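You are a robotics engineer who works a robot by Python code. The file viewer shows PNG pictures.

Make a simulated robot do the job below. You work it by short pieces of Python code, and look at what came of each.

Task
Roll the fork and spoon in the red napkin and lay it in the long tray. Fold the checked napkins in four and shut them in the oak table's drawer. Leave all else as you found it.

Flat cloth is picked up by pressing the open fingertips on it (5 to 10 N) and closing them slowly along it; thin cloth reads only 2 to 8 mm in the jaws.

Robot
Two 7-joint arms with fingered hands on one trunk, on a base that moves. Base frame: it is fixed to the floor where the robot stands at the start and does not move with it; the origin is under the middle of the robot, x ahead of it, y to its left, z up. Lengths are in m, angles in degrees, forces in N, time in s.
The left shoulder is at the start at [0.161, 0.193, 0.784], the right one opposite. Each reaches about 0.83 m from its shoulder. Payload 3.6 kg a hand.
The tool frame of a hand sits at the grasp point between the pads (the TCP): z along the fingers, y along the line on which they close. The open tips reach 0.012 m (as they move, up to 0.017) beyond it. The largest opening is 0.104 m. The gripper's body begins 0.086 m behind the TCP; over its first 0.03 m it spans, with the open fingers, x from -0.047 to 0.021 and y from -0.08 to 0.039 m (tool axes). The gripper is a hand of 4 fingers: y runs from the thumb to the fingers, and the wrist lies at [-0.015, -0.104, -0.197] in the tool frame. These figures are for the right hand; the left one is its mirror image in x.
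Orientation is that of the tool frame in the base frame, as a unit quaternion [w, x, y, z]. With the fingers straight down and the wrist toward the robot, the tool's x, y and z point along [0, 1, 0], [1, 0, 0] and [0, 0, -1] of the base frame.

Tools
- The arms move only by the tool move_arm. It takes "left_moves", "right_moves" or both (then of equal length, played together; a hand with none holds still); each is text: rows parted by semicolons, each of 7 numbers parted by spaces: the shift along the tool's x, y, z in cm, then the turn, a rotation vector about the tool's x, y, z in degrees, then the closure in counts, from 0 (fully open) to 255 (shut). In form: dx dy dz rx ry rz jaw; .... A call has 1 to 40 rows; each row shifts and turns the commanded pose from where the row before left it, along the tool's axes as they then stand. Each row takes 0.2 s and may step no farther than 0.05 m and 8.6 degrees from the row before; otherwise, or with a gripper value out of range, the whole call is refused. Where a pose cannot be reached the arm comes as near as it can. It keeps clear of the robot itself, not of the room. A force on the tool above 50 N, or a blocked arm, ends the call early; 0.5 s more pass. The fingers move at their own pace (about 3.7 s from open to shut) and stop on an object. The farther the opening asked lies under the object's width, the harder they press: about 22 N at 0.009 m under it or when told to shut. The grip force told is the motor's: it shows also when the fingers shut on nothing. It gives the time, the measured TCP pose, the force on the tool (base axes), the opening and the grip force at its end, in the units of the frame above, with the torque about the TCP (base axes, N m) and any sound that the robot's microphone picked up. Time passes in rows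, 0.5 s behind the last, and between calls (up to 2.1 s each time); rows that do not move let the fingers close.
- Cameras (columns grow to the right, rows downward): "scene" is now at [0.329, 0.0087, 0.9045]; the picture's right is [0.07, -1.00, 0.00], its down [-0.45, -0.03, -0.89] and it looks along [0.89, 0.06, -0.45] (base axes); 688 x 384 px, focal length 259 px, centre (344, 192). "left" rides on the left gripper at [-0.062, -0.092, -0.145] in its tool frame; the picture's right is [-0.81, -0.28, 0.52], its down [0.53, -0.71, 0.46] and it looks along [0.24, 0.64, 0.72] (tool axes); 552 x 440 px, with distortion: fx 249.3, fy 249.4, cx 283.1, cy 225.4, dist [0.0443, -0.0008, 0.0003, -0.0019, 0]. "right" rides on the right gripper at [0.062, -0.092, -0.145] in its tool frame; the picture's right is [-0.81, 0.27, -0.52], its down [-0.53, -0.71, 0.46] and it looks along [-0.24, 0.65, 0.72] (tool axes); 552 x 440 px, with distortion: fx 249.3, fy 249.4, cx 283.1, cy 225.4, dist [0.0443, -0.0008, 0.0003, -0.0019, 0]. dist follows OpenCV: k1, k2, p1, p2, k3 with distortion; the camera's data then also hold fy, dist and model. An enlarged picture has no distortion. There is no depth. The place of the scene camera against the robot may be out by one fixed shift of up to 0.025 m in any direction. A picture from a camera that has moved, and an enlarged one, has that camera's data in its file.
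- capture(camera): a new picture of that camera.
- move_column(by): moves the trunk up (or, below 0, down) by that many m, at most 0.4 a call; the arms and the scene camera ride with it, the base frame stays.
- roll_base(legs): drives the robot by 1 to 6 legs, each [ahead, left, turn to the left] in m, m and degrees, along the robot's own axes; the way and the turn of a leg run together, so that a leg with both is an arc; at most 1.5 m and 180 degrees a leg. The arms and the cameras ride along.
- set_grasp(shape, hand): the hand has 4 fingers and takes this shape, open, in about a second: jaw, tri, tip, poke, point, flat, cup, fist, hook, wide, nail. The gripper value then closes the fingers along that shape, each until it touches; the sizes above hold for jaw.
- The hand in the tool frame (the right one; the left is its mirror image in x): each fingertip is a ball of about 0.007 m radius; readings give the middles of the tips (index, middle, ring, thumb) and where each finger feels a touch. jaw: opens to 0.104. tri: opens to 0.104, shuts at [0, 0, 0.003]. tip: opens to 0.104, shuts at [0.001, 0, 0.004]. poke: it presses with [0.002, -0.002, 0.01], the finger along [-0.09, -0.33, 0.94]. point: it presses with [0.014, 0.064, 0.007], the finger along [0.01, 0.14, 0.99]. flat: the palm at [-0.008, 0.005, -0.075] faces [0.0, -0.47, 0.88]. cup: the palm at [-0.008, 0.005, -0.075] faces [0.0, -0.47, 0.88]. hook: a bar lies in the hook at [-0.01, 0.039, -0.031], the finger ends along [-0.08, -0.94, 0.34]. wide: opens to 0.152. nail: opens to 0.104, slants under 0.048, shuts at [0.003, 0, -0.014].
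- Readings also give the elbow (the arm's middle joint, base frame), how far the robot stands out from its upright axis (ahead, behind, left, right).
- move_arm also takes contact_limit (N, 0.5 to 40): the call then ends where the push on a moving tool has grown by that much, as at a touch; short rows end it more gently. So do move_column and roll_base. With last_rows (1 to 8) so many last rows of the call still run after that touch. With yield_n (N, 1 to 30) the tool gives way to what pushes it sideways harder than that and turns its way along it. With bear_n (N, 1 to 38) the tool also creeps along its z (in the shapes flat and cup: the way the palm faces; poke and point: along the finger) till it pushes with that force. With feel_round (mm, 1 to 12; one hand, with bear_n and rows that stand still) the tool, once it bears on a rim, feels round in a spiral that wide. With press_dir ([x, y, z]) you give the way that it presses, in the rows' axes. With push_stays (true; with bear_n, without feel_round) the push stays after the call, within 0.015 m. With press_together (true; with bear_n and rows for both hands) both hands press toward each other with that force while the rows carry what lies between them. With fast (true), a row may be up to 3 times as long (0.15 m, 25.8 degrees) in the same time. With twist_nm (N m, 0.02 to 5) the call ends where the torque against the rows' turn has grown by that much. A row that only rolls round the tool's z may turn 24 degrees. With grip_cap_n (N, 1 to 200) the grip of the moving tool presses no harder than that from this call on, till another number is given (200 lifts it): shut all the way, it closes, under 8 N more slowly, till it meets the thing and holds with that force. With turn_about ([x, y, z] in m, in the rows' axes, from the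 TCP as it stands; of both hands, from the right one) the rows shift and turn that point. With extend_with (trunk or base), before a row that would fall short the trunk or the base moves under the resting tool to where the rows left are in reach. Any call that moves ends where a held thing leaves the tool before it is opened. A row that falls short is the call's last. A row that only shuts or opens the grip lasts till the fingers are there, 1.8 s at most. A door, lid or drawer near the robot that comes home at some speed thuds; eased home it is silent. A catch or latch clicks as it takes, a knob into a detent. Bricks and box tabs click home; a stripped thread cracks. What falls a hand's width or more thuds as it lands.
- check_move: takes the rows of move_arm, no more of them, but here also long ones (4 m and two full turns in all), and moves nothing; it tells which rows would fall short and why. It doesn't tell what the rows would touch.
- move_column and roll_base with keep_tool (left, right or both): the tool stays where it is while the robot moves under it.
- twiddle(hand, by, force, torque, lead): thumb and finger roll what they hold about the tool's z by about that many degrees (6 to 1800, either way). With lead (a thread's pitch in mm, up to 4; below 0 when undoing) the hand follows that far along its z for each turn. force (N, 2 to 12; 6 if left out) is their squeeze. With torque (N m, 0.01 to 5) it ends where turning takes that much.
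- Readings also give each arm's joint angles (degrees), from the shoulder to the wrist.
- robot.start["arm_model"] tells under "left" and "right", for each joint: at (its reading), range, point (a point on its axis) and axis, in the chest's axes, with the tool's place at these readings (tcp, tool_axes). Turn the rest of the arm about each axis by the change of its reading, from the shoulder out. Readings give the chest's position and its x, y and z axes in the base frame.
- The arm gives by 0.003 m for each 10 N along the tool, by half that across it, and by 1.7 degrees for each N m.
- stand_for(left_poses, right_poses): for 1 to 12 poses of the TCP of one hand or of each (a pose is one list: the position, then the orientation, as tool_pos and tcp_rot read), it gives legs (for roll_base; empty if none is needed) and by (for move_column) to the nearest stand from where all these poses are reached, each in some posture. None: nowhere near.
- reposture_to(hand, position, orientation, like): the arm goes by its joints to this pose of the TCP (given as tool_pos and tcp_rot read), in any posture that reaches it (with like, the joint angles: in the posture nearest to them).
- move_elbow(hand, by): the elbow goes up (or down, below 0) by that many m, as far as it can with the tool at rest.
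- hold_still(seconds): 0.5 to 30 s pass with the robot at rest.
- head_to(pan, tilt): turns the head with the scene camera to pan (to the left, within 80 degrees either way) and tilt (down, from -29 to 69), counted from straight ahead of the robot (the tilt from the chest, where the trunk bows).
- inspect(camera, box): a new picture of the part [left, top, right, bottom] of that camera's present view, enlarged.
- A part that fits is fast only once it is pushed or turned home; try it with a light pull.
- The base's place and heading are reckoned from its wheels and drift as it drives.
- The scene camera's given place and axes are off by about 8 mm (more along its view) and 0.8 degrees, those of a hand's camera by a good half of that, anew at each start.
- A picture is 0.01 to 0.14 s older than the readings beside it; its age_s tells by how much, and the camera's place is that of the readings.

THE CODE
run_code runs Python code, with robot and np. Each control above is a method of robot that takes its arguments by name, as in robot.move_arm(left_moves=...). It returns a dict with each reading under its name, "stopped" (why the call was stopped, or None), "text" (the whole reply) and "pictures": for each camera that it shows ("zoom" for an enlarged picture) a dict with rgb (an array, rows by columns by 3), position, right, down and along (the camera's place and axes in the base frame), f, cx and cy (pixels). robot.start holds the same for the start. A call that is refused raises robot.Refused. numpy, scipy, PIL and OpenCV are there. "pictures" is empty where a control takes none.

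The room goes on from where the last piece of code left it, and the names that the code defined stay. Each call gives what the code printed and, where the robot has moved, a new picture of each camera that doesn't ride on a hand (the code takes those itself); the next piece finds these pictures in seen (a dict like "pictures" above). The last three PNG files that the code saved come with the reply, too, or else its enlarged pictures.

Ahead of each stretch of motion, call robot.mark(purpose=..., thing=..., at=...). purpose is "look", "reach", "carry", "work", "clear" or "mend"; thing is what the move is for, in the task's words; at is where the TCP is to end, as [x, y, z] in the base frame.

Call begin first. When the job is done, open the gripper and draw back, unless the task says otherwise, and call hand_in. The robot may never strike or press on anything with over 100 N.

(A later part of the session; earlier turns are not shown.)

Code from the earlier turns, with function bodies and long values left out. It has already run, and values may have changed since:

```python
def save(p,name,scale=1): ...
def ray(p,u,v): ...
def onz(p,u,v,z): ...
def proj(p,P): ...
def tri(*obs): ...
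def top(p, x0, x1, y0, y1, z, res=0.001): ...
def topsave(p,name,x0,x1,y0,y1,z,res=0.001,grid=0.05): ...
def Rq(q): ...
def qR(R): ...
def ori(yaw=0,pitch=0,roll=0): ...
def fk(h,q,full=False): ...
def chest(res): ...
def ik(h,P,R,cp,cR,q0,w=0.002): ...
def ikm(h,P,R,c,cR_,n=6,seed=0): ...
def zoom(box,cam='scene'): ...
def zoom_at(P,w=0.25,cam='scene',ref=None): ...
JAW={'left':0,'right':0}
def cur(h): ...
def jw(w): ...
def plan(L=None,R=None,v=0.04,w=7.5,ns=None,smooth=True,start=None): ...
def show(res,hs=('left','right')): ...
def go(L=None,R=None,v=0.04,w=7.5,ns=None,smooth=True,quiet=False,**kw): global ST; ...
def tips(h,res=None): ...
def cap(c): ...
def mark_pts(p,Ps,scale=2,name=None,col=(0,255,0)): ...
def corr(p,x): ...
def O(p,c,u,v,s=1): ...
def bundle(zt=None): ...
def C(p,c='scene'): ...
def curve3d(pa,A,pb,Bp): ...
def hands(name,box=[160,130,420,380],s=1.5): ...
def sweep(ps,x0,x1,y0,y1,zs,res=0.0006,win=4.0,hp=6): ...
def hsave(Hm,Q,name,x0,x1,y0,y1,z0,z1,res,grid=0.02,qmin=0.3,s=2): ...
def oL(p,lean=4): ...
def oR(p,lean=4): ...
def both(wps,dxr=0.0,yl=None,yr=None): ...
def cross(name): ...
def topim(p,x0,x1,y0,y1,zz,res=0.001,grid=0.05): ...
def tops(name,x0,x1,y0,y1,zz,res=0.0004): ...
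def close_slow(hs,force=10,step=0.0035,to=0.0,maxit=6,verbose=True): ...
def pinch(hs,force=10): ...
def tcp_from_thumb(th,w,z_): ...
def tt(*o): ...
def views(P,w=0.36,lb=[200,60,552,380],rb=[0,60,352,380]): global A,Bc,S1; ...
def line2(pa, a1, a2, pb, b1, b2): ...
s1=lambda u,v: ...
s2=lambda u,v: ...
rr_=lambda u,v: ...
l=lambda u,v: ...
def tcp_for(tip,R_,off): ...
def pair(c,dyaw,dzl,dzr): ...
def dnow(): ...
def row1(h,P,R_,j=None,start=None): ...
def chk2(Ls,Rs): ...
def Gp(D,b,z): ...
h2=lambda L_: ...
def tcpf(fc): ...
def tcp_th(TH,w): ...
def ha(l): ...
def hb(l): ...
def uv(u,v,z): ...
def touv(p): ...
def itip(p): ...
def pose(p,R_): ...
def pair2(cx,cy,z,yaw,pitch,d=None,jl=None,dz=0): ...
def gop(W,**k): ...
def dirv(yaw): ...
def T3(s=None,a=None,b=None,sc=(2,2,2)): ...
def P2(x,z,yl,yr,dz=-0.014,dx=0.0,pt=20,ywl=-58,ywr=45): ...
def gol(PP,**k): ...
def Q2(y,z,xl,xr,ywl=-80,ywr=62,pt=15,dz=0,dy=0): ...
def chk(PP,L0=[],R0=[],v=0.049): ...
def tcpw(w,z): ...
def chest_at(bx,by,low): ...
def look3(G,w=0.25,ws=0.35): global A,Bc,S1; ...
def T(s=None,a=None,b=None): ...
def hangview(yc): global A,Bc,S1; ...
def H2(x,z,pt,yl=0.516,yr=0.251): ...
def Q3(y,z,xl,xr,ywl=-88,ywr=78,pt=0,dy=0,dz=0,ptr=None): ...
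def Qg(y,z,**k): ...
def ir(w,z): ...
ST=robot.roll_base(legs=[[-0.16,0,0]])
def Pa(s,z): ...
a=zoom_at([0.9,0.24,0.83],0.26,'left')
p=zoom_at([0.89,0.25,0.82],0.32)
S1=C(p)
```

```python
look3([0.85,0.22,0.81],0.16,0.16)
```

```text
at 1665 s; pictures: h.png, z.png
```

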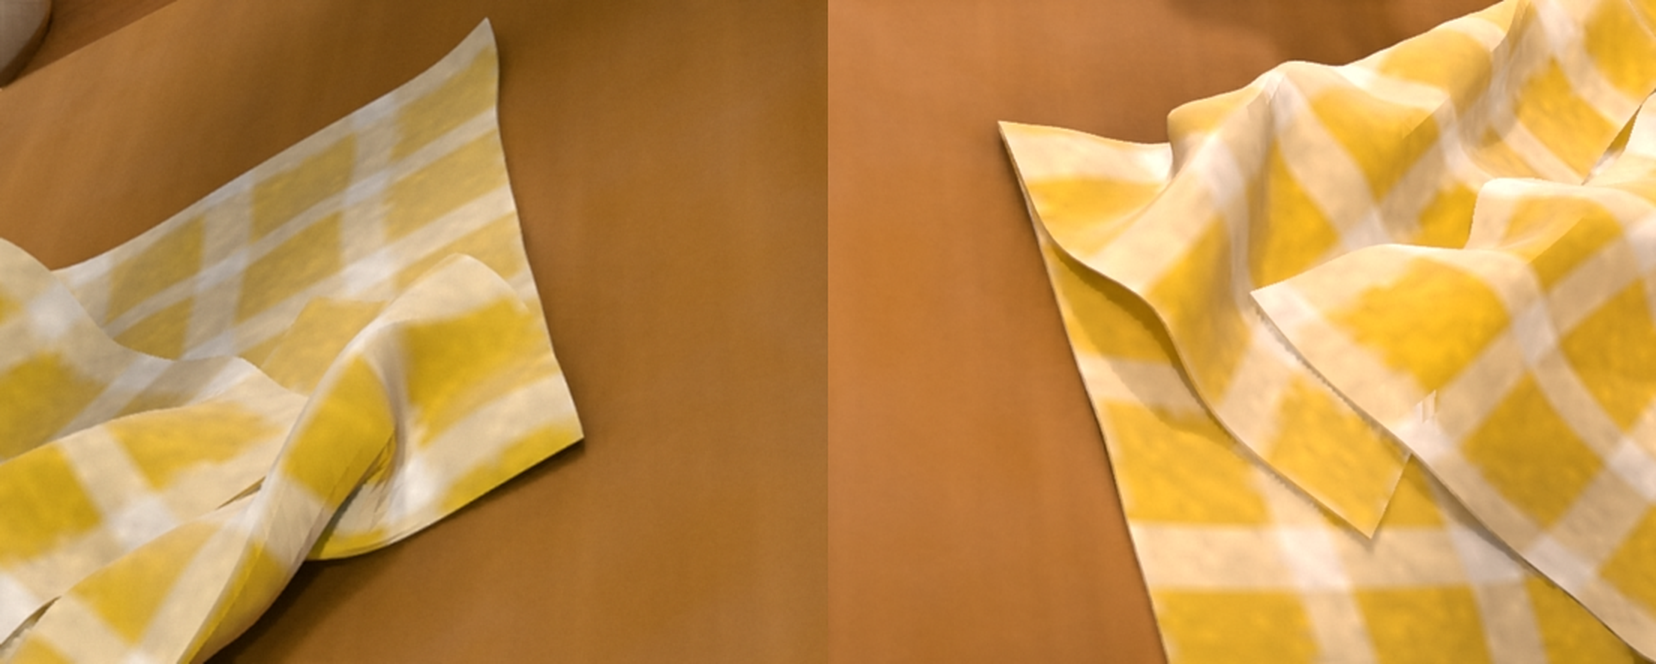

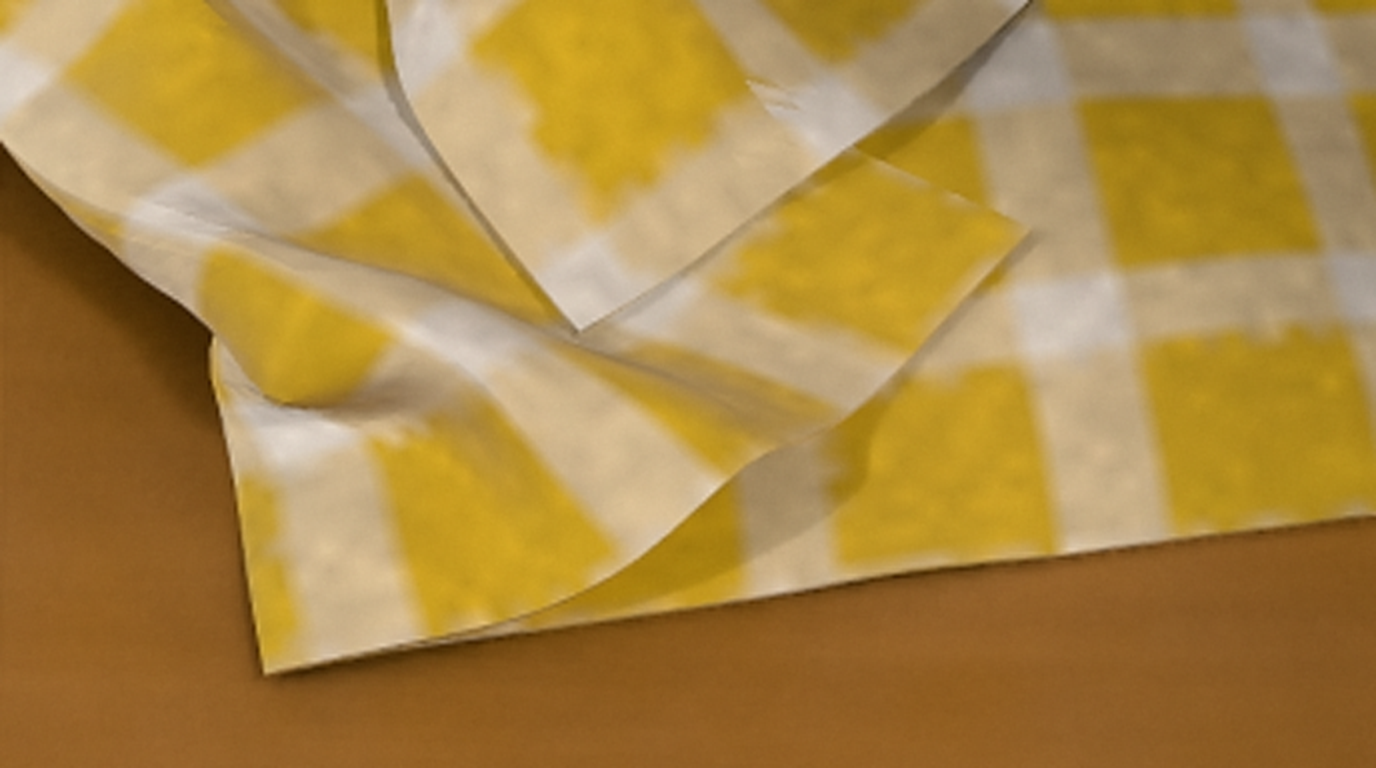

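```python
for nm,s,b in [('CC',(1030,231),(1370,539)),('s1a',(905,362),(1262,462)),('s1b',(840,420),(1213,415)),('mid',(790,445),(1180,360)),('s2a',(730,478),(1147,302)),('s2b',(622,565),(1088,268)),('fold',(266,673),(1000,122)),('WW',(578,331),(1252,292)),('ridgecross',(470,325),(1222,165)),('top',(170,205),(1280,85))]:
    print(nm,T(s=s,b=b))
print(onz(S1,1110/2,550/2,0.802),onz(S1,790/2,590/2,0.802))
print(ST['left_fingertips'])
```

```text
CC ([0.8797, 0.1841, 0.8013], [0.0001, 0.0001])
s1a ([0.8605, 0.1996, 0.8004], [0.0001, 0.0001])
s1b ([0.8508, 0.2075, 0.8022], [0.0, 0.0])
mid ([0.8424, 0.2134, 0.809], [0.0002, 0.0002])
s2a ([0.8341, 0.2204, 0.8148], [0.0, 0.0])
s2b ([0.8266, 0.2329, 0.8079], [0.0002, 0.0002])
fold ([0.8146, 0.274, 0.8024], [0.0, 0.0])
WW ([0.8617, 0.2393, 0.8048], [0.0, 0.0])
ridgecross ([0.8479, 0.2509, 0.8252], [0.0002, 0.0002])
top ([0.8684, 0.288, 0.8198], [0.0005, 0.0005])
[0.8329 0.1755 0.802 ] [0.8269 0.2133 0.802 ]
[[-0.0058, 0.0325, 0.0043], [0.0107, 0.0326, 0.0041], [0.0287, 0.0328, 0.0003], [-0.0008, -0.0329, 0.0024]]
at 1665 s; pictures: none, as the robot has not moved
```

```python
offR=np.array(ST['right_fingertips'][3]); print(offR)
Rs=ori(58,18)
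t1=np.array([0.8285,0.204,0.8115])
R=[(tcp_for(t1+[-0.01,-0.035,0.05],Rs,offR),Rs,None),(tcp_for(t1,Rs,offR),Rs,None)]
m,e,n=plan(None,R,ns=[5,4]); t=robot.check_move(**m)['text']; print(t[:300])
if 'every row' in t[:30]:
    robot.mark(purpose='reach',thing='yellow checked napkin',at=list(R[-1][0]))
    r=go(R=R,ns=[5,4]); print(tips('right'))
    look3([0.84,0.22,0.81],0.16,0.2)
```

```text
[-0.0001 -0.0523  0.003 ]
every row is in reach
right fingertips at the last pose, as now bent (base frame): [[0.876, 0.291, 0.842], [0.89, 0.282, 0.842], [0.904, 0.272, 0.845], [0.828, 0.203, 0.81]]
t 1667.7 stopped: None
right [0.8536, 0.2449, 0.8296] ypr [58.  17.9 -0. ] F [0.2, -0.9, 0.0] w 0.0902 g 0.0 q [86, 24, -113, 74, 24, -1, 54]
  > right joints allow a turn about the tool's z of: [170.0, -60.0]
  > stops so far: 1, the hardest at 62 N
[[0.8751 0.2911 0.8412]
 [0.8904 0.282  0.8412]
 [0.9033 0.2718 0.8457]
 [0.8278 0.2034 0.8106]]
at 1668 s; pictures: scene, h.png, z.png
```

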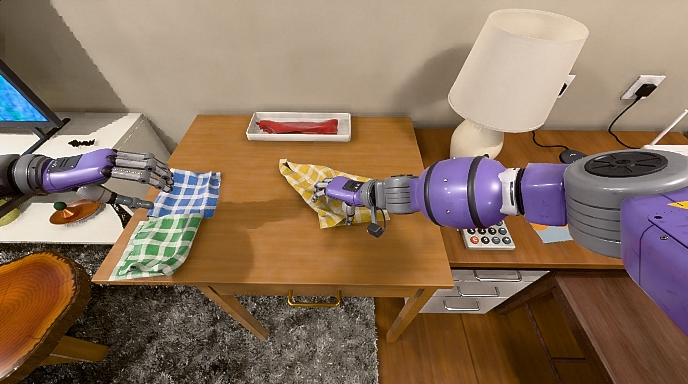

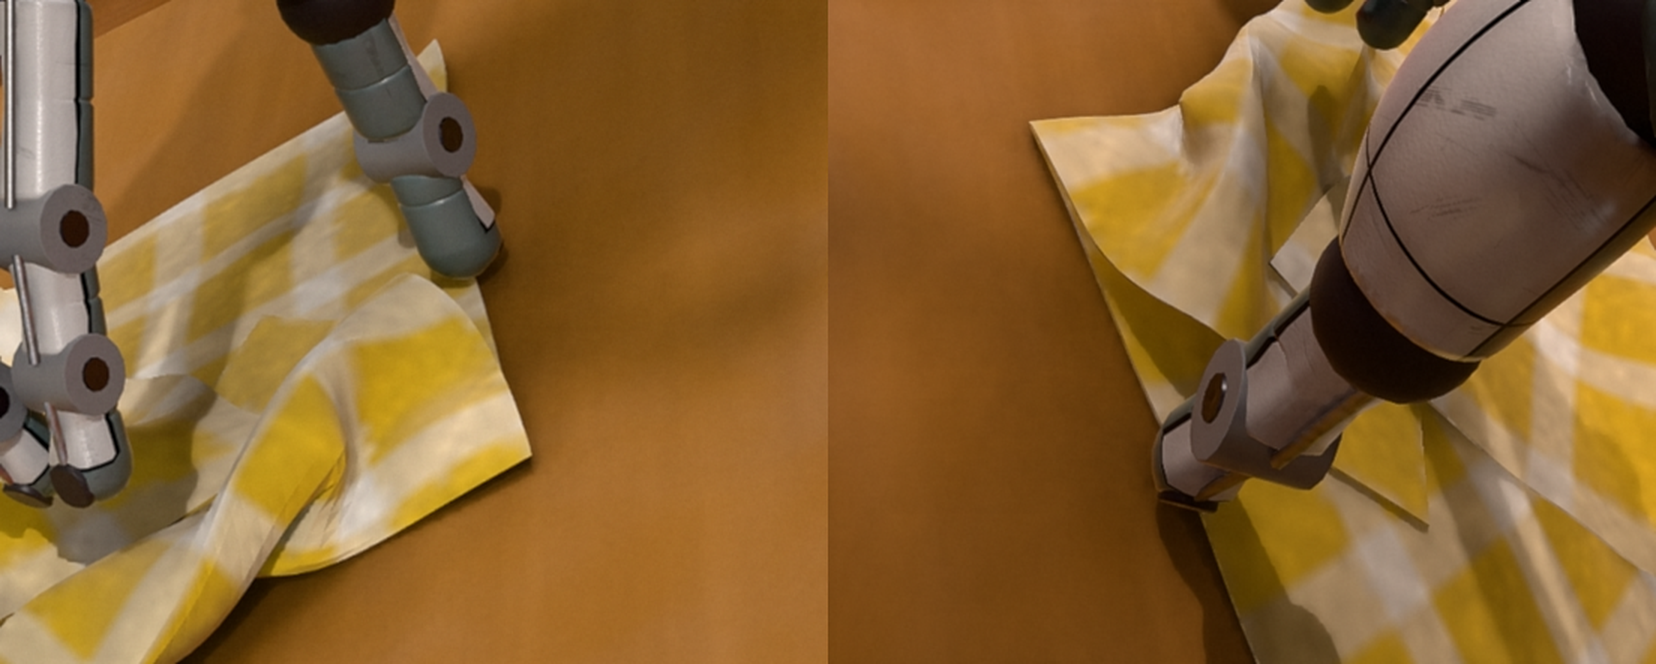

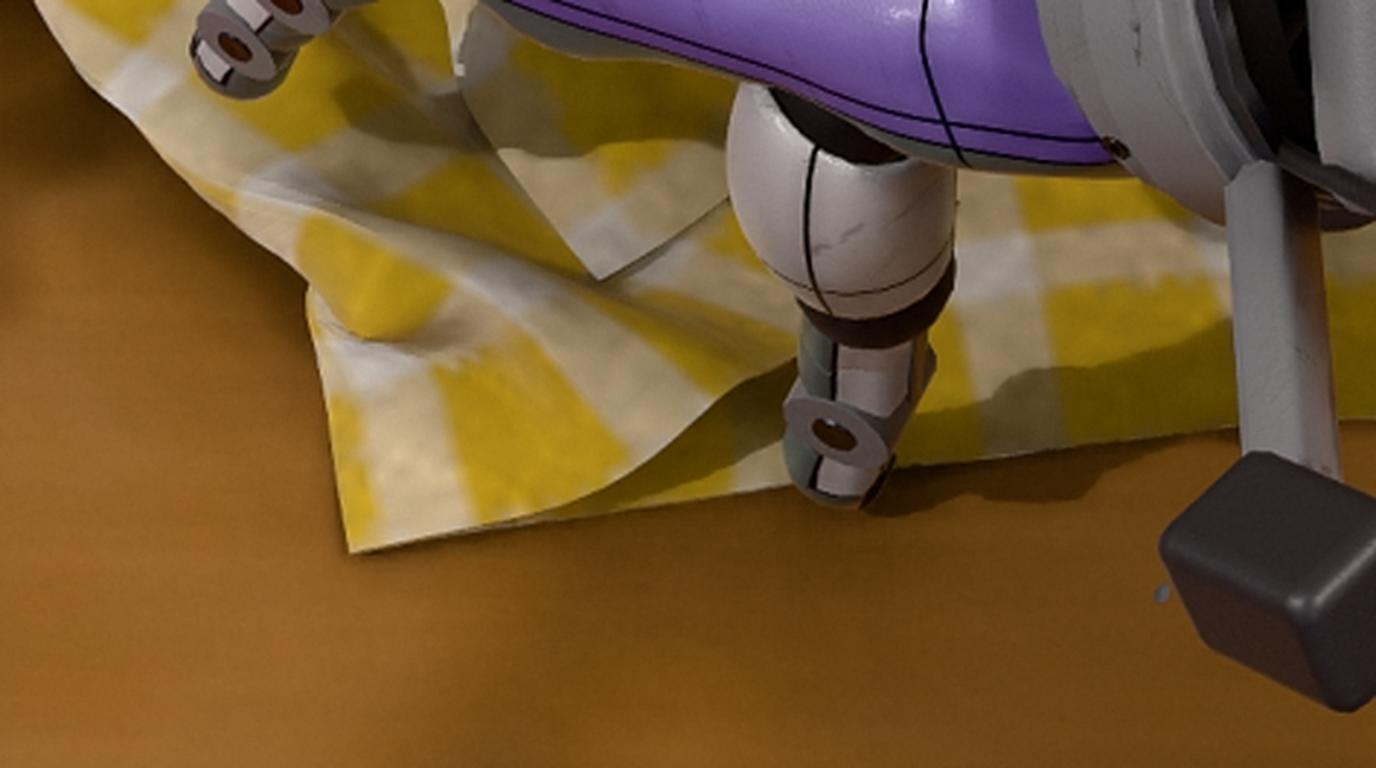

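```python
Rs=ori(56,46)
R=[(tcp_for([0.8295,0.207,0.811],Rs,offR),Rs,None),(tcp_for([0.836,0.222,0.8105],Rs,offR),Rs,None),(tcp_for([0.845,0.241,0.8115],Rs,offR),Rs,None)]
m,e,n=plan(None,R,ns=[6,3,4]); t=robot.check_move(**m)['text']; print(t[:300])
if 'every row' in t[:30]:
    robot.mark(purpose='work',thing='yellow checked napkin',at=list(R[-1][0]))
    r=go(R=R,ns=[6,3,4],smooth=False); print(tips('right'),ST['right_elbow'] if 'right_elbow' in ST else None)
    look3([0.85,0.24,0.815],0.2,0.25)
```

```text
every row is in reach
right fingertips at the last pose, as now bent (base frame): [[0.881, 0.305, 0.886], [0.895, 0.295, 0.886], [0.908, 0.284, 0.888], [0.845, 0.24, 0.811]]
t 1670.7 stopped: None
right [0.8649, 0.2694, 0.8507] ypr [56.1 45.7 -0.3] F [0.3, -1.1, 0.1] w 0.0902 g 0.0 q [56, 23, -73, 65, 13, 19, 33]
  > right joints allow a turn about the tool's z of: [60.0, -260.0]
  > stops so far: 1, the hardest at 62 N
[[0.8818 0.3055 0.8845]
 [0.8967 0.2958 0.8847]
 [0.908  0.2835 0.888 ]
 [0.8458 0.2408 0.8111]] [0.557, -0.081, 1.044]
at 1671 s; pictures: scene, h.png, z.png
```

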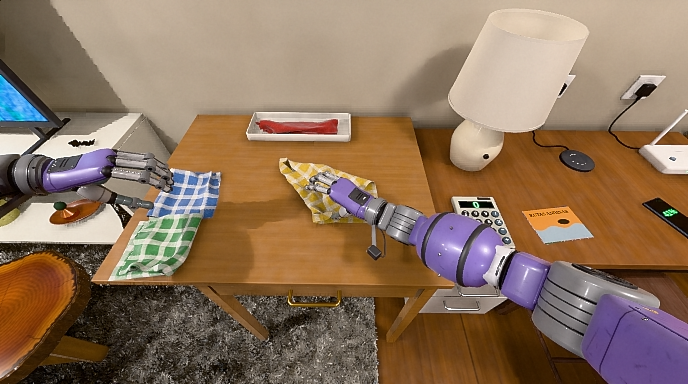

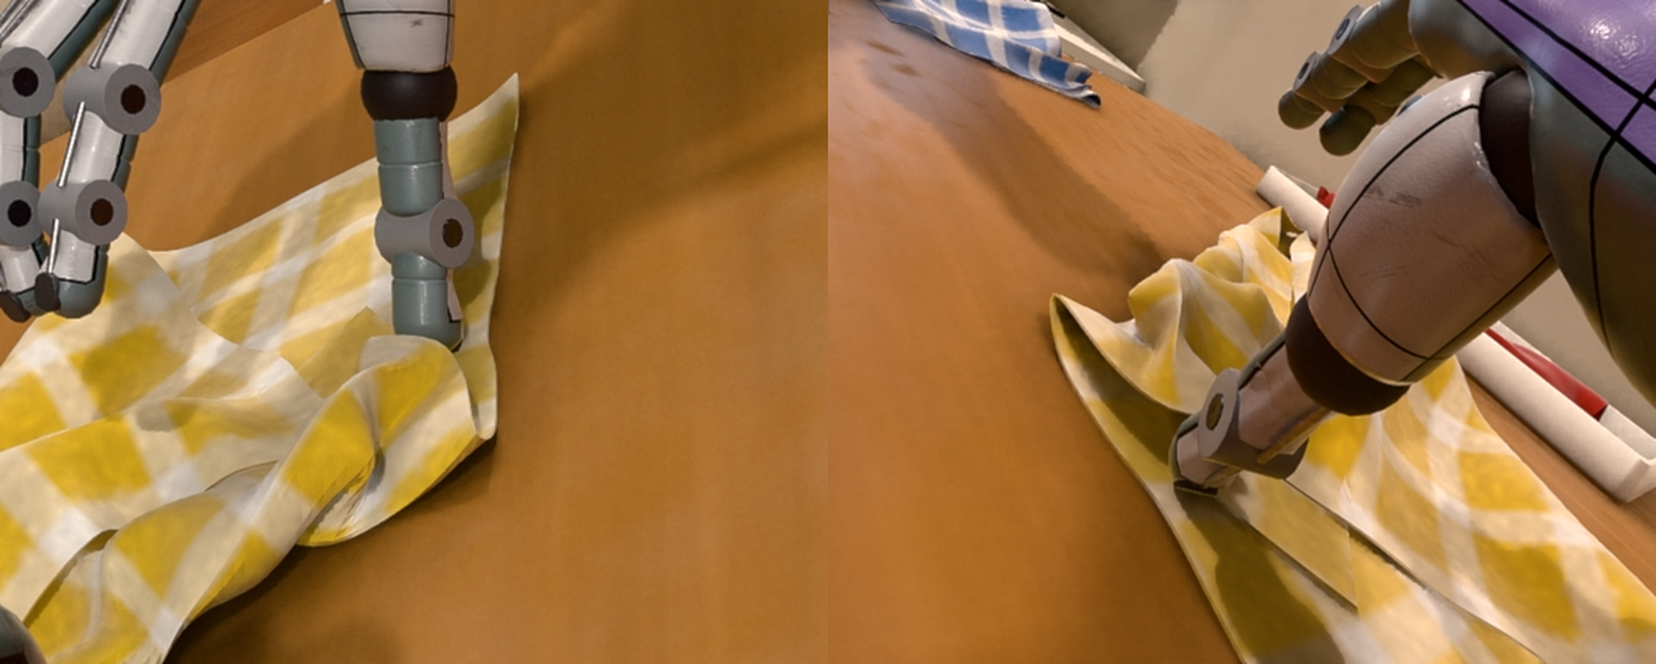

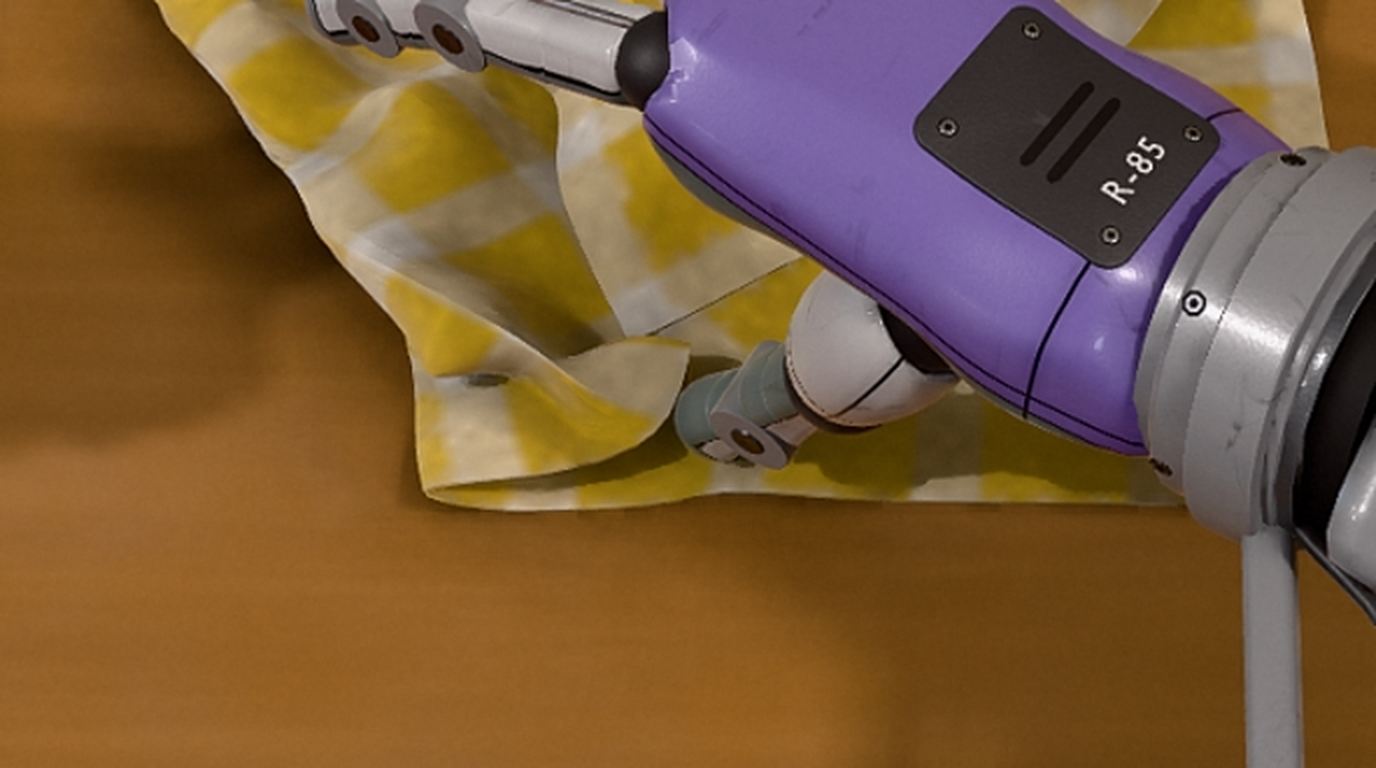

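```python
print('F',T(s=(427,490),b=(1056,294),a=(490,437)))
print('top',T(s=(688,345),a=(372,340)))
print('s2b',T(s=(610,457),b=(1150,398)), T(s=(610,457),a=(465,385)))
print('s2a',T(s=(668,415),a=(440,340)))
print('CC',T(a=(365,308),b=(1357,606)))
print('s3',T(s=(520,476),b=(1097,352)))
```

```text
F ([0.8288, 0.2932, 0.8104], [0.0005, 0.0012, 0.0009])
top ([0.8577, 0.2465, 0.817], [0.0001, 0.0001])
s2b ([0.8406, 0.2595, 0.8076], [0.002, 0.002]) ([0.8395, 0.2607, 0.8053], [0.0005, 0.0005])
s2a ([0.8432, 0.2498, 0.8127], [0.0012, 0.0012])
CC ([0.8728, 0.2036, 0.803], [0.0009, 0.0009])
s3 ([0.8361, 0.2767, 0.8063], [0.0009, 0.0009])
at 1671 s; pictures: none, as the robot has not moved
```

```python
robot.mark(purpose='reach',thing='yellow checked napkin',at=[0.84,0.10,0.88])
R=[(tcp_for([0.838,0.228,0.825],Rs,offR),Rs,None),([0.84,0.17,0.90],ori(56,22),jw(0.06)),([0.84,0.10,0.885],ori(56,5),jw(0.042))]
m,e,n=plan(None,R,ns=[2,4,4]); t=robot.check_move(**m)['text']; print(t[:100])
if 'every row' in t[:30]:
    r=go(R=R,ns=[2,4,4])
    look3([0.86,0.19,0.805],0.3,0.35)
    topsave(S1,'t.png',0.78,1.0,0.06,0.36,0.803,res=0.0004,grid=0.02)
```

```text
every row is in reach
right fingertips at the last pose, as now bent (base frame): [[0.864, 0.146, 0
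t 1673.2 stopped: None
right [0.8402, 0.0996, 0.8844] ypr [56.   5.4  0.4] F [0.2, -1.0, 0.0] w 0.0396 g 0.1 q [115, 32, -146, 89, 34, 6, 63]
  > right joints allow a turn about the tool's z of: [200.0, 0.0]
  > stops so far: 1, the hardest at 62 N
at 1673 s; pictures: scene, h.png, z.png, t.png
```

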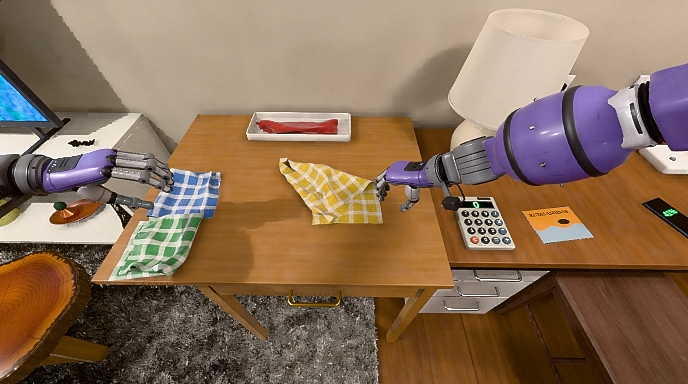

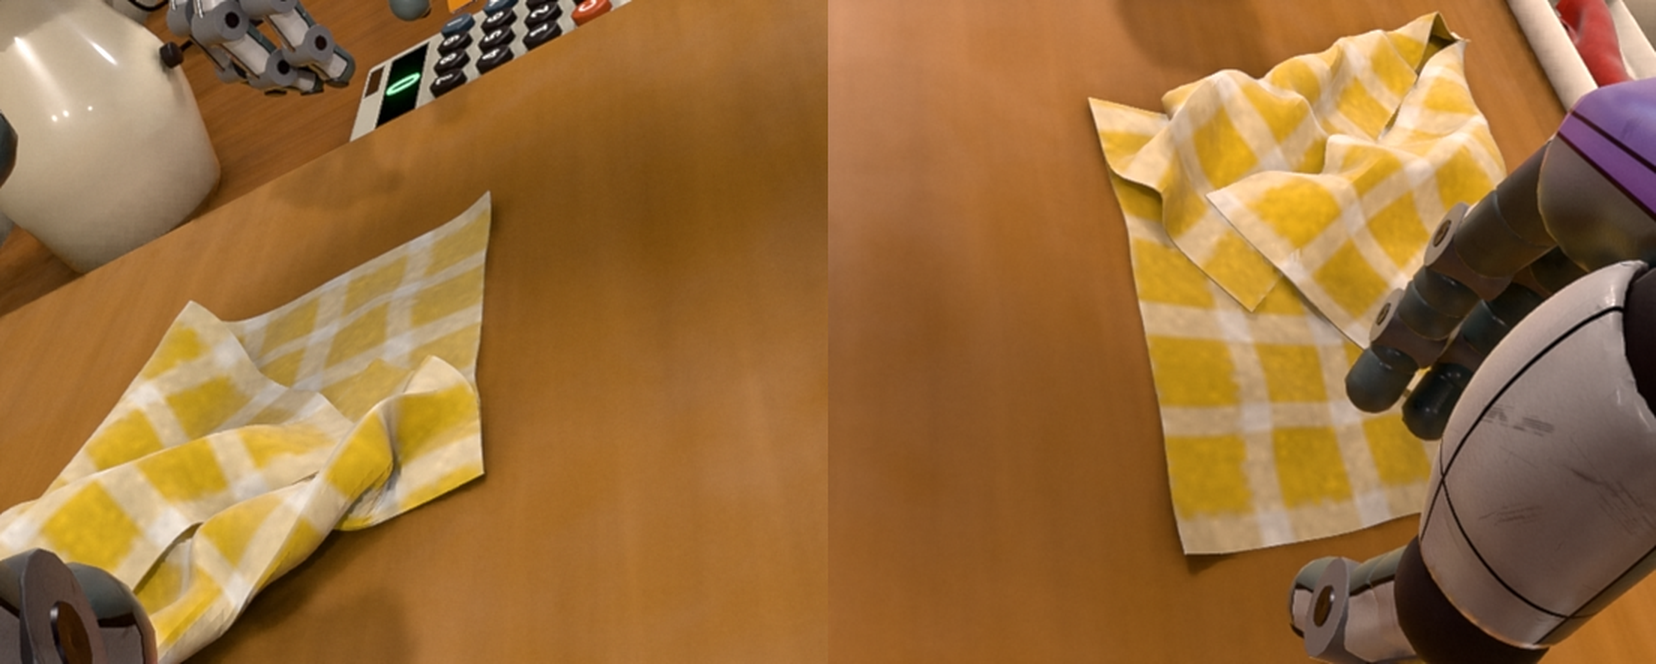

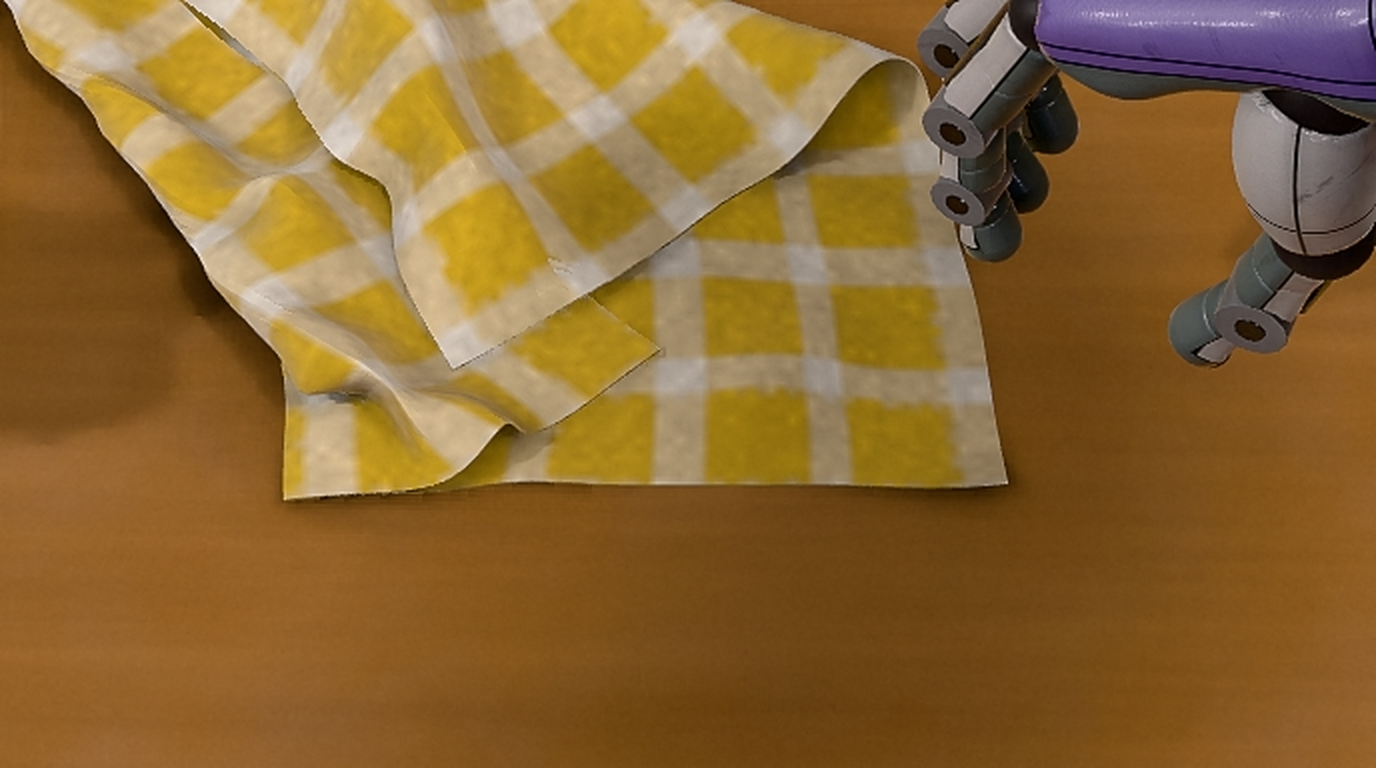

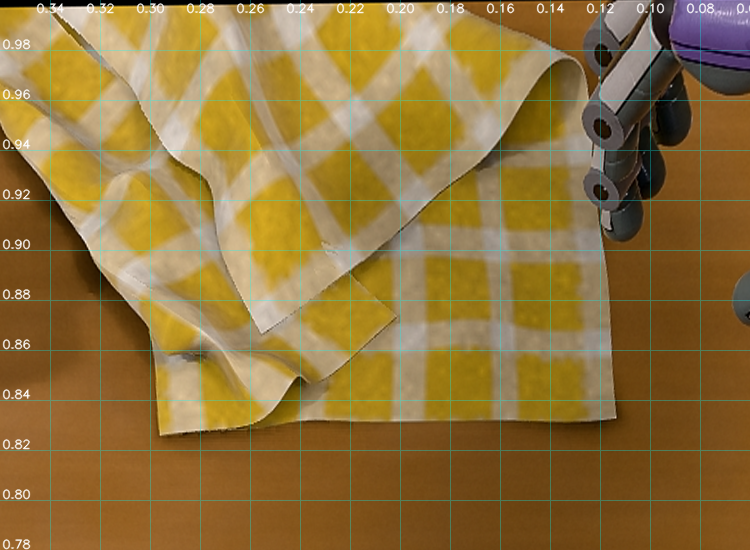

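```python
robot.mark(purpose='reach',thing='yellow checked napkin',at=[0.872,0.216,0.83])
ST=robot.set_grasp(shape='poke',hand='left'); print(ST['left_fingertips']); JAW['left']=0
print([l for l in ST['text'].split('\n') if 'left' in l][:8])
offR=np.array(ST['right_fingertips'][3]); Rp=ori(12,14)
Rl=ori(-90,8); offL=np.array(ST['left_fingertips'][0])
R=[(tcp_for([0.838,0.118,0.84],Rp,offR),Rp,None),(tcp_for([0.8415,0.1225,0.8105],Rp,offR),Rp,None)]
L=[(tcp_for([0.85,0.32,0.90],Rl,offL),ori(-86,15),None),(tcp_for([0.872,0.217,0.83],Rl,offL),Rl,None)]
m,e,n=plan(L,R,ns=[7,5]); t=robot.check_move(**m)['text']; print(t[:500])
```

```text
[[-0.0014, 0.0039, 0.0047], [0.0083, -0.0031, -0.0423], [0.0251, -0.0071, -0.0503], [-0.0123, -0.0013, -0.0384]]
['left_tool_pos: [0.7601, 0.5584, 1.0004]', 'left_tcp_rot: [0.324, 0.937, 0.122, 0.042]', 'left_force: [0.4, 0.7, 0.4]', 'left_moment: [0.04, 0.02, -0.07]', 'left_gripper_width: 0.0', 'left_finger_force: 0.0', 'left_shape: poke', 'left_fingertips: [[-0.0014, 0.0039, 0.0047], [0.0083, -0.0031, -0.0423], [0.0251, -0.0071, -0.0503], [-0.0123, -0.0013, -0.0384]]']
every row is in reach
left fingertips at the last pose, as now bent (base frame): [[0.872, 0.217, 0.83], [0.883, 0.23, 0.875], [0.899, 0.235, 0.882], [0.862, 0.228, 0.871]]
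right fingertips at the last pose, as now bent (base frame): [[0.895, 0.14, 0.824], [0.898, 0.124, 0.824], [0.902, 0.107, 0.828], [0.842, 0.123, 0.811]]
at 1675 s; pictures: scene
```

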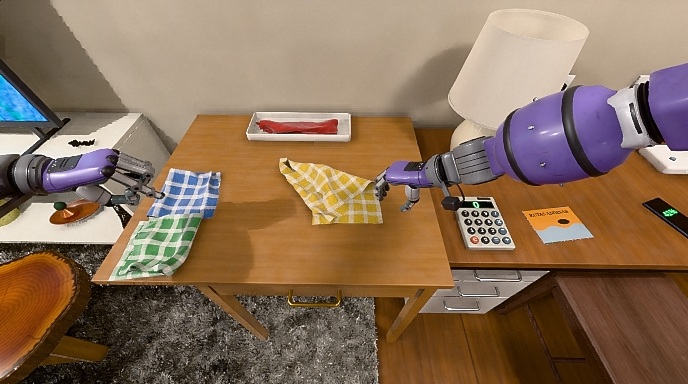

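```python
r=go(L=L,R=R,ns=[7,5],quiet=True)
r=go(R=[(None,None)],ns=[5],bear_n=5); print(tips('right'),tips('left'))
look3([0.86,0.21,0.81],0.2,0.25)
```

```text
t 1678.8 stopped: None
right [0.8696, 0.1295, 0.8189] ypr [12.3 14.  -0.1] F [-1.1, -1.3, 5.5] w 0.0417 g 0.0 q [76, 34, -100, 89, 2, -45, 90]
  > left_mean force: [0.42, 0.46, 0.7]
  > right_mean force: [-0.63, -1.17, 2.91]
  > right_touch: [-, -, -, [0.0024, -0.0321, 0.012]]
  > right joints allow a turn about the tool's z of: [140.0, -120.0]
  > stops so far: 1, the hardest at 62 N
[[0.8961 0.1416 0.8214]
 [0.8987 0.1248 0.8216]
 [0.9029 0.1076 0.8258]
 [0.8443 0.1238 0.8097]] [[0.8712 0.2218 0.8303]
 [0.8832 0.2325 0.8798]
 [0.8989 0.2367 0.8877]
 [0.8673 0.231  0.8738]]
at 1679 s; pictures: scene, h.png, z.png
```

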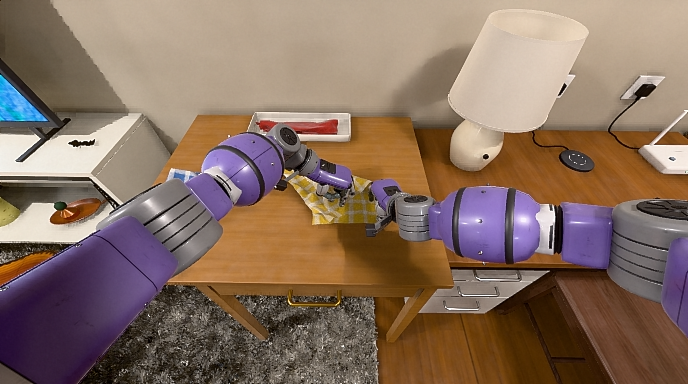

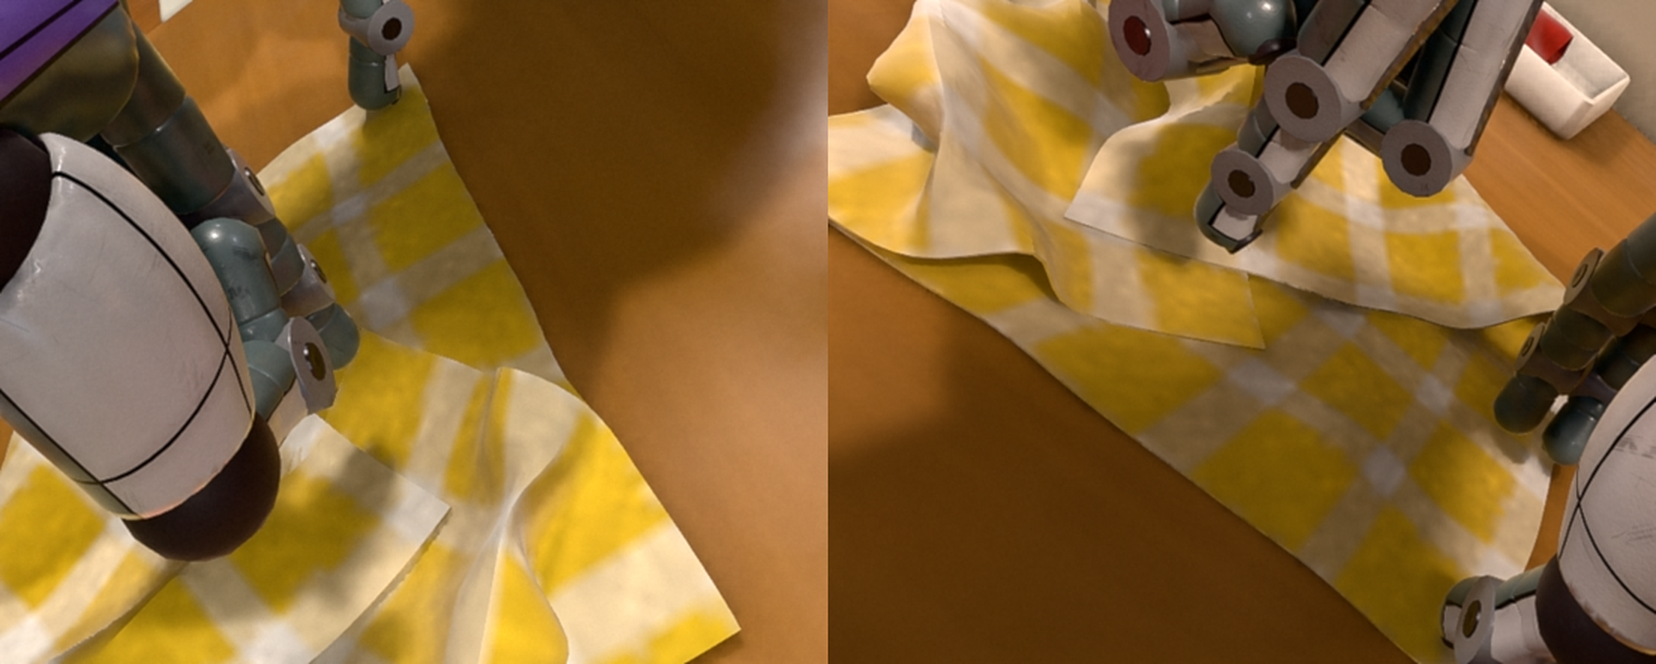

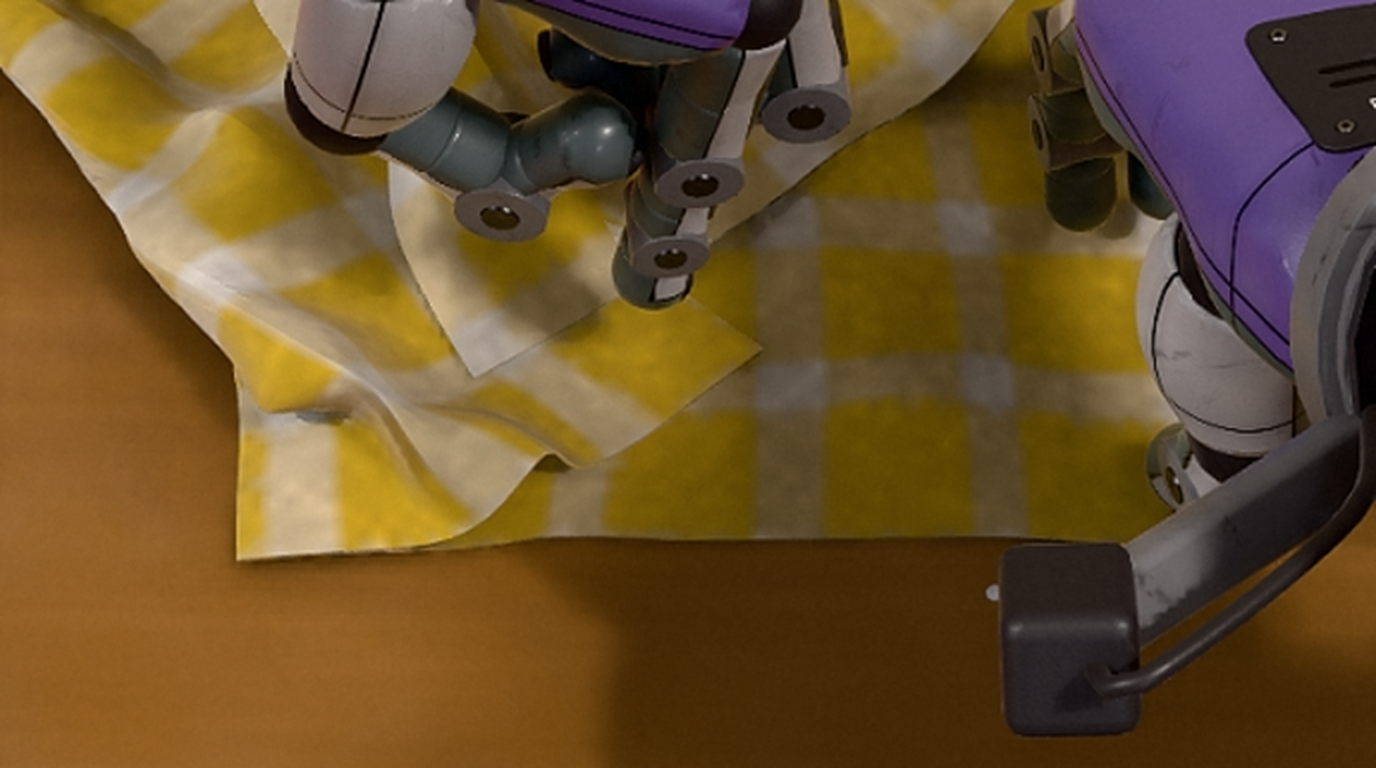

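```python
offL=np.array(ST['left_fingertips'][0])
robot.mark(purpose='work',thing='yellow checked napkin',at=[0.85,0.25,0.815])
r=go(L=[(tcp_for([0.8715,0.2135,0.8115],Rl,offL),Rl,None)],ns=[3],quiet=True)
r=go(L=[(None,None)],ns=[5],bear_n=2.5); t0=tips('left')[0]; print(t0)
r=go(L=[(tcp_for([0.858,0.232,t0[2]],Rl,offL),Rl,None),(tcp_for([0.848,0.252,t0[2]],Rl,offL),Rl,None)],ns=[4,4],bear_n=2.5); print(tips('left')[0])
look3([0.85,0.25,0.81],0.2,0.25)
```

```text
t 1681.8 stopped: None
left [0.8741, 0.2135, 0.8117] ypr [-90.1   8.    0. ] F [0.4, 0.6, 0.7] w 0.0 g 0.2 q [76, -1, -60, 12, 104, -66, -100]
  > left_mean force: [0.46, 0.52, 0.49]
  > left hand out of reach, approached as far as the arm can: row 5 (row 5: the arm is stretched; short by 0.0 m and 0.0 degrees)
  > right_mean force: [0.47, -1.53, 4.52]
  > left joints allow a turn about the tool's z of: [0.0, 0.0]
  > stops so far: 1, the hardest at 62 N
[0.8715 0.2132 0.8086]
t 1682.5 stopped: None
left [0.8715, 0.2189, 0.8109] ypr [-90.2   8.    0. ] F [-0.3, -0.4, 3.6] w 0.0 g 0.0 q [74, 3, -60, 20, 103, -65, -96]
  > left hand out of reach, approached as far as the arm can: row 2 (row 2: joint 4 at its end (1 is at the shoulder); short by 0.005 m and 0.0 degrees)
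  > right_touch: [-, -, -, [0.0028, -0.0329, 0.0121]]
  > left joints allow a turn about the tool's z of: [0.0, 0.0]
  > stops so far: 1, the hardest at 62 N
[0.8695 0.2185 0.8082]
at 1683 s; pictures: scene, h.png, z.png
```

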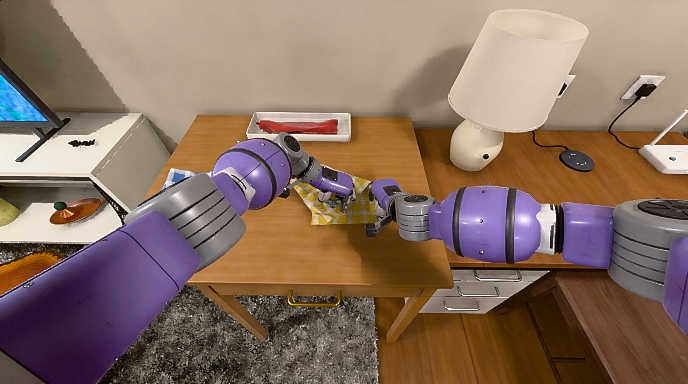

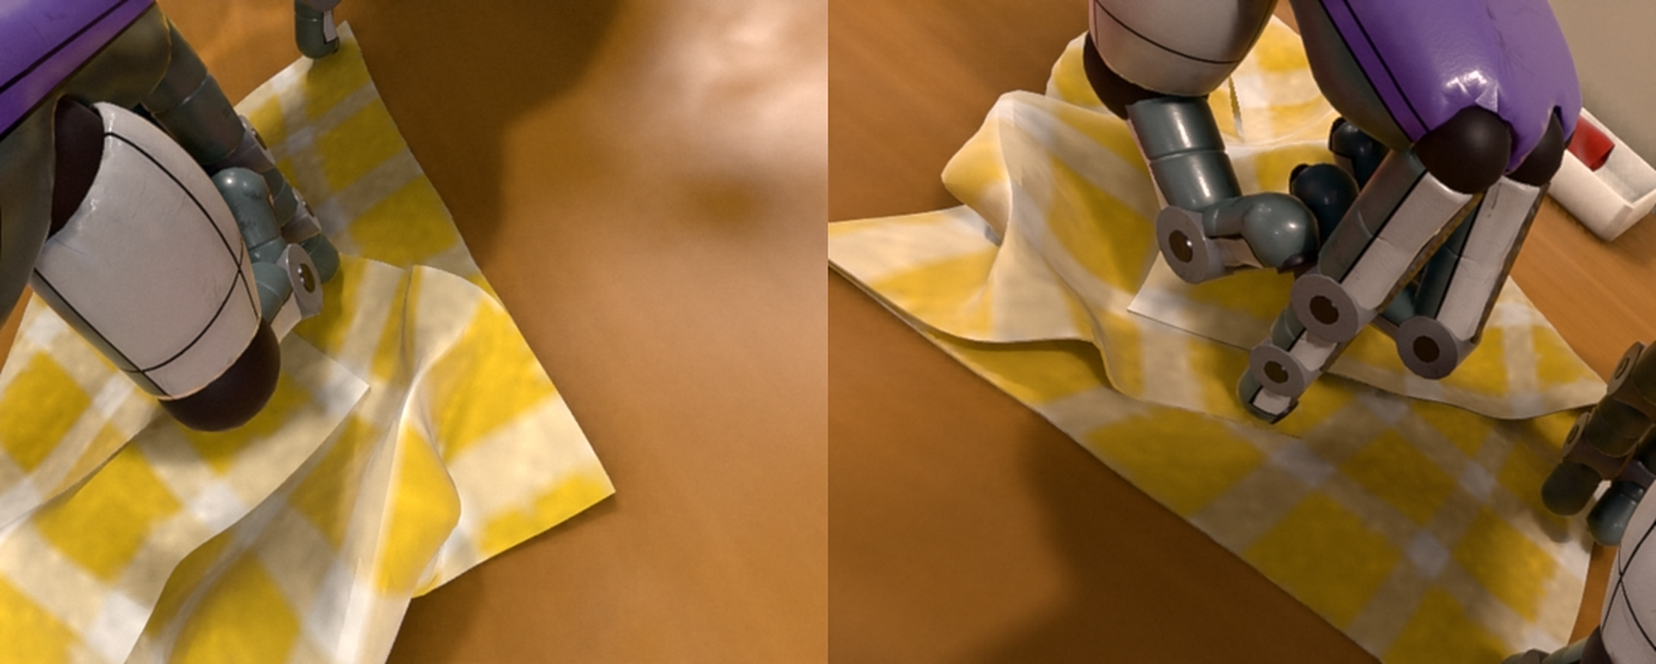

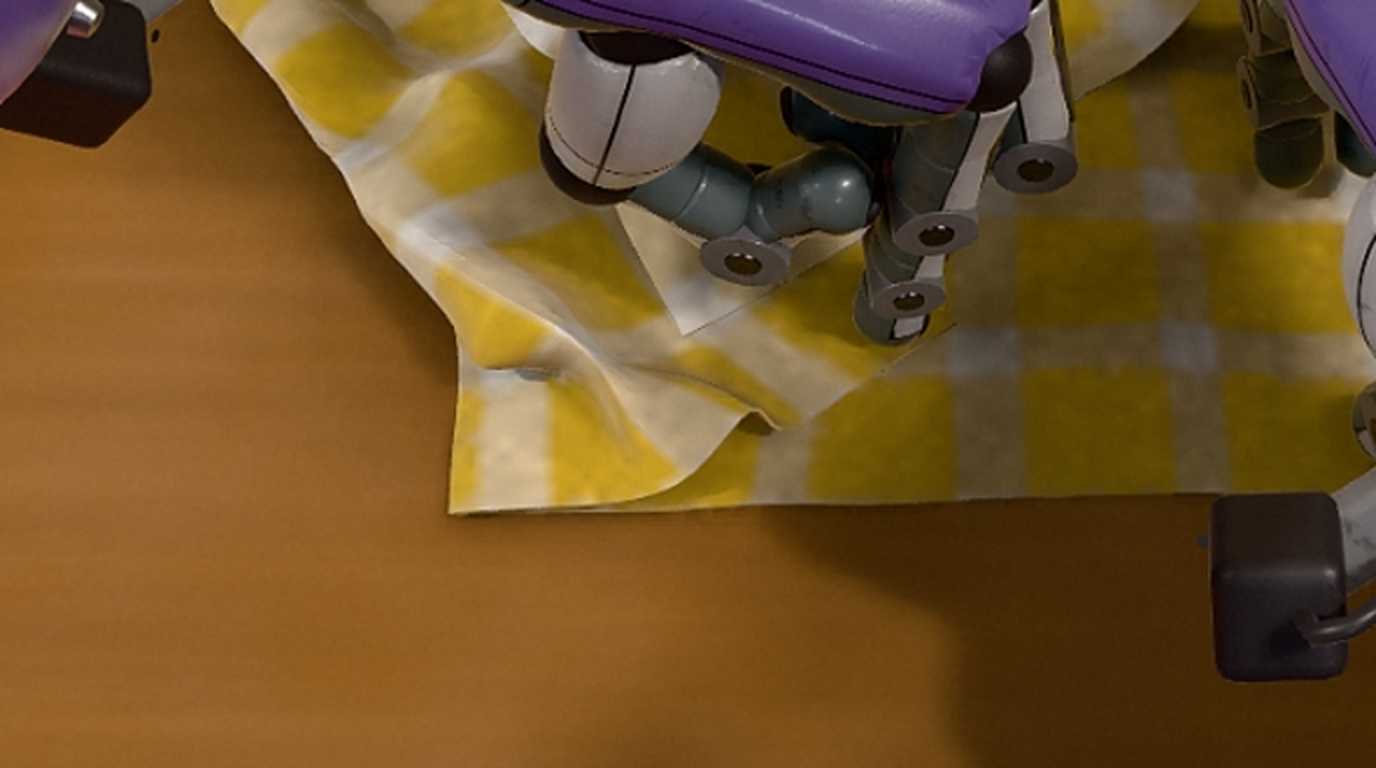

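```python
t0=tips('left')[0]
Ra,Rb=ori(-78,8),ori(-70,8)
L=[(tcp_for([0.858,0.232,t0[2]],Ra,offL),Ra,None),(tcp_for([0.848,0.252,t0[2]],Rb,offL),Rb,None)]
m,e,n=plan(L,None,ns=[4,4]); t=robot.check_move(**m)['text']; print(t[:300])
r=go(L=L,ns=[4,4],bear_n=2.5); print(tips('left')[0])
look3([0.85,0.25,0.81],0.2,0.25)
```

```text
every row is in reach
left fingertips at the last pose, as now bent (base frame): [[0.847, 0.252, 0.808], [0.853, 0.266, 0.857], [0.867, 0.276, 0.864], [0.84, 0.259, 0.851]]
t 1684.7 stopped: None
left [0.8497, 0.2541, 0.8108] ypr [-69.8   8.    0.4] F [1.0, 0.6, 2.7] w 0.0 g 0.0 q [63, 26, -64, 65, 90, -44, -56]
  > left joints allow a turn about the tool's z of: [40.0, -170.0]
  > stops so far: 1, the hardest at 62 N
[0.847  0.2545 0.8077]
at 1685 s; pictures: scene, h.png, z.png
```

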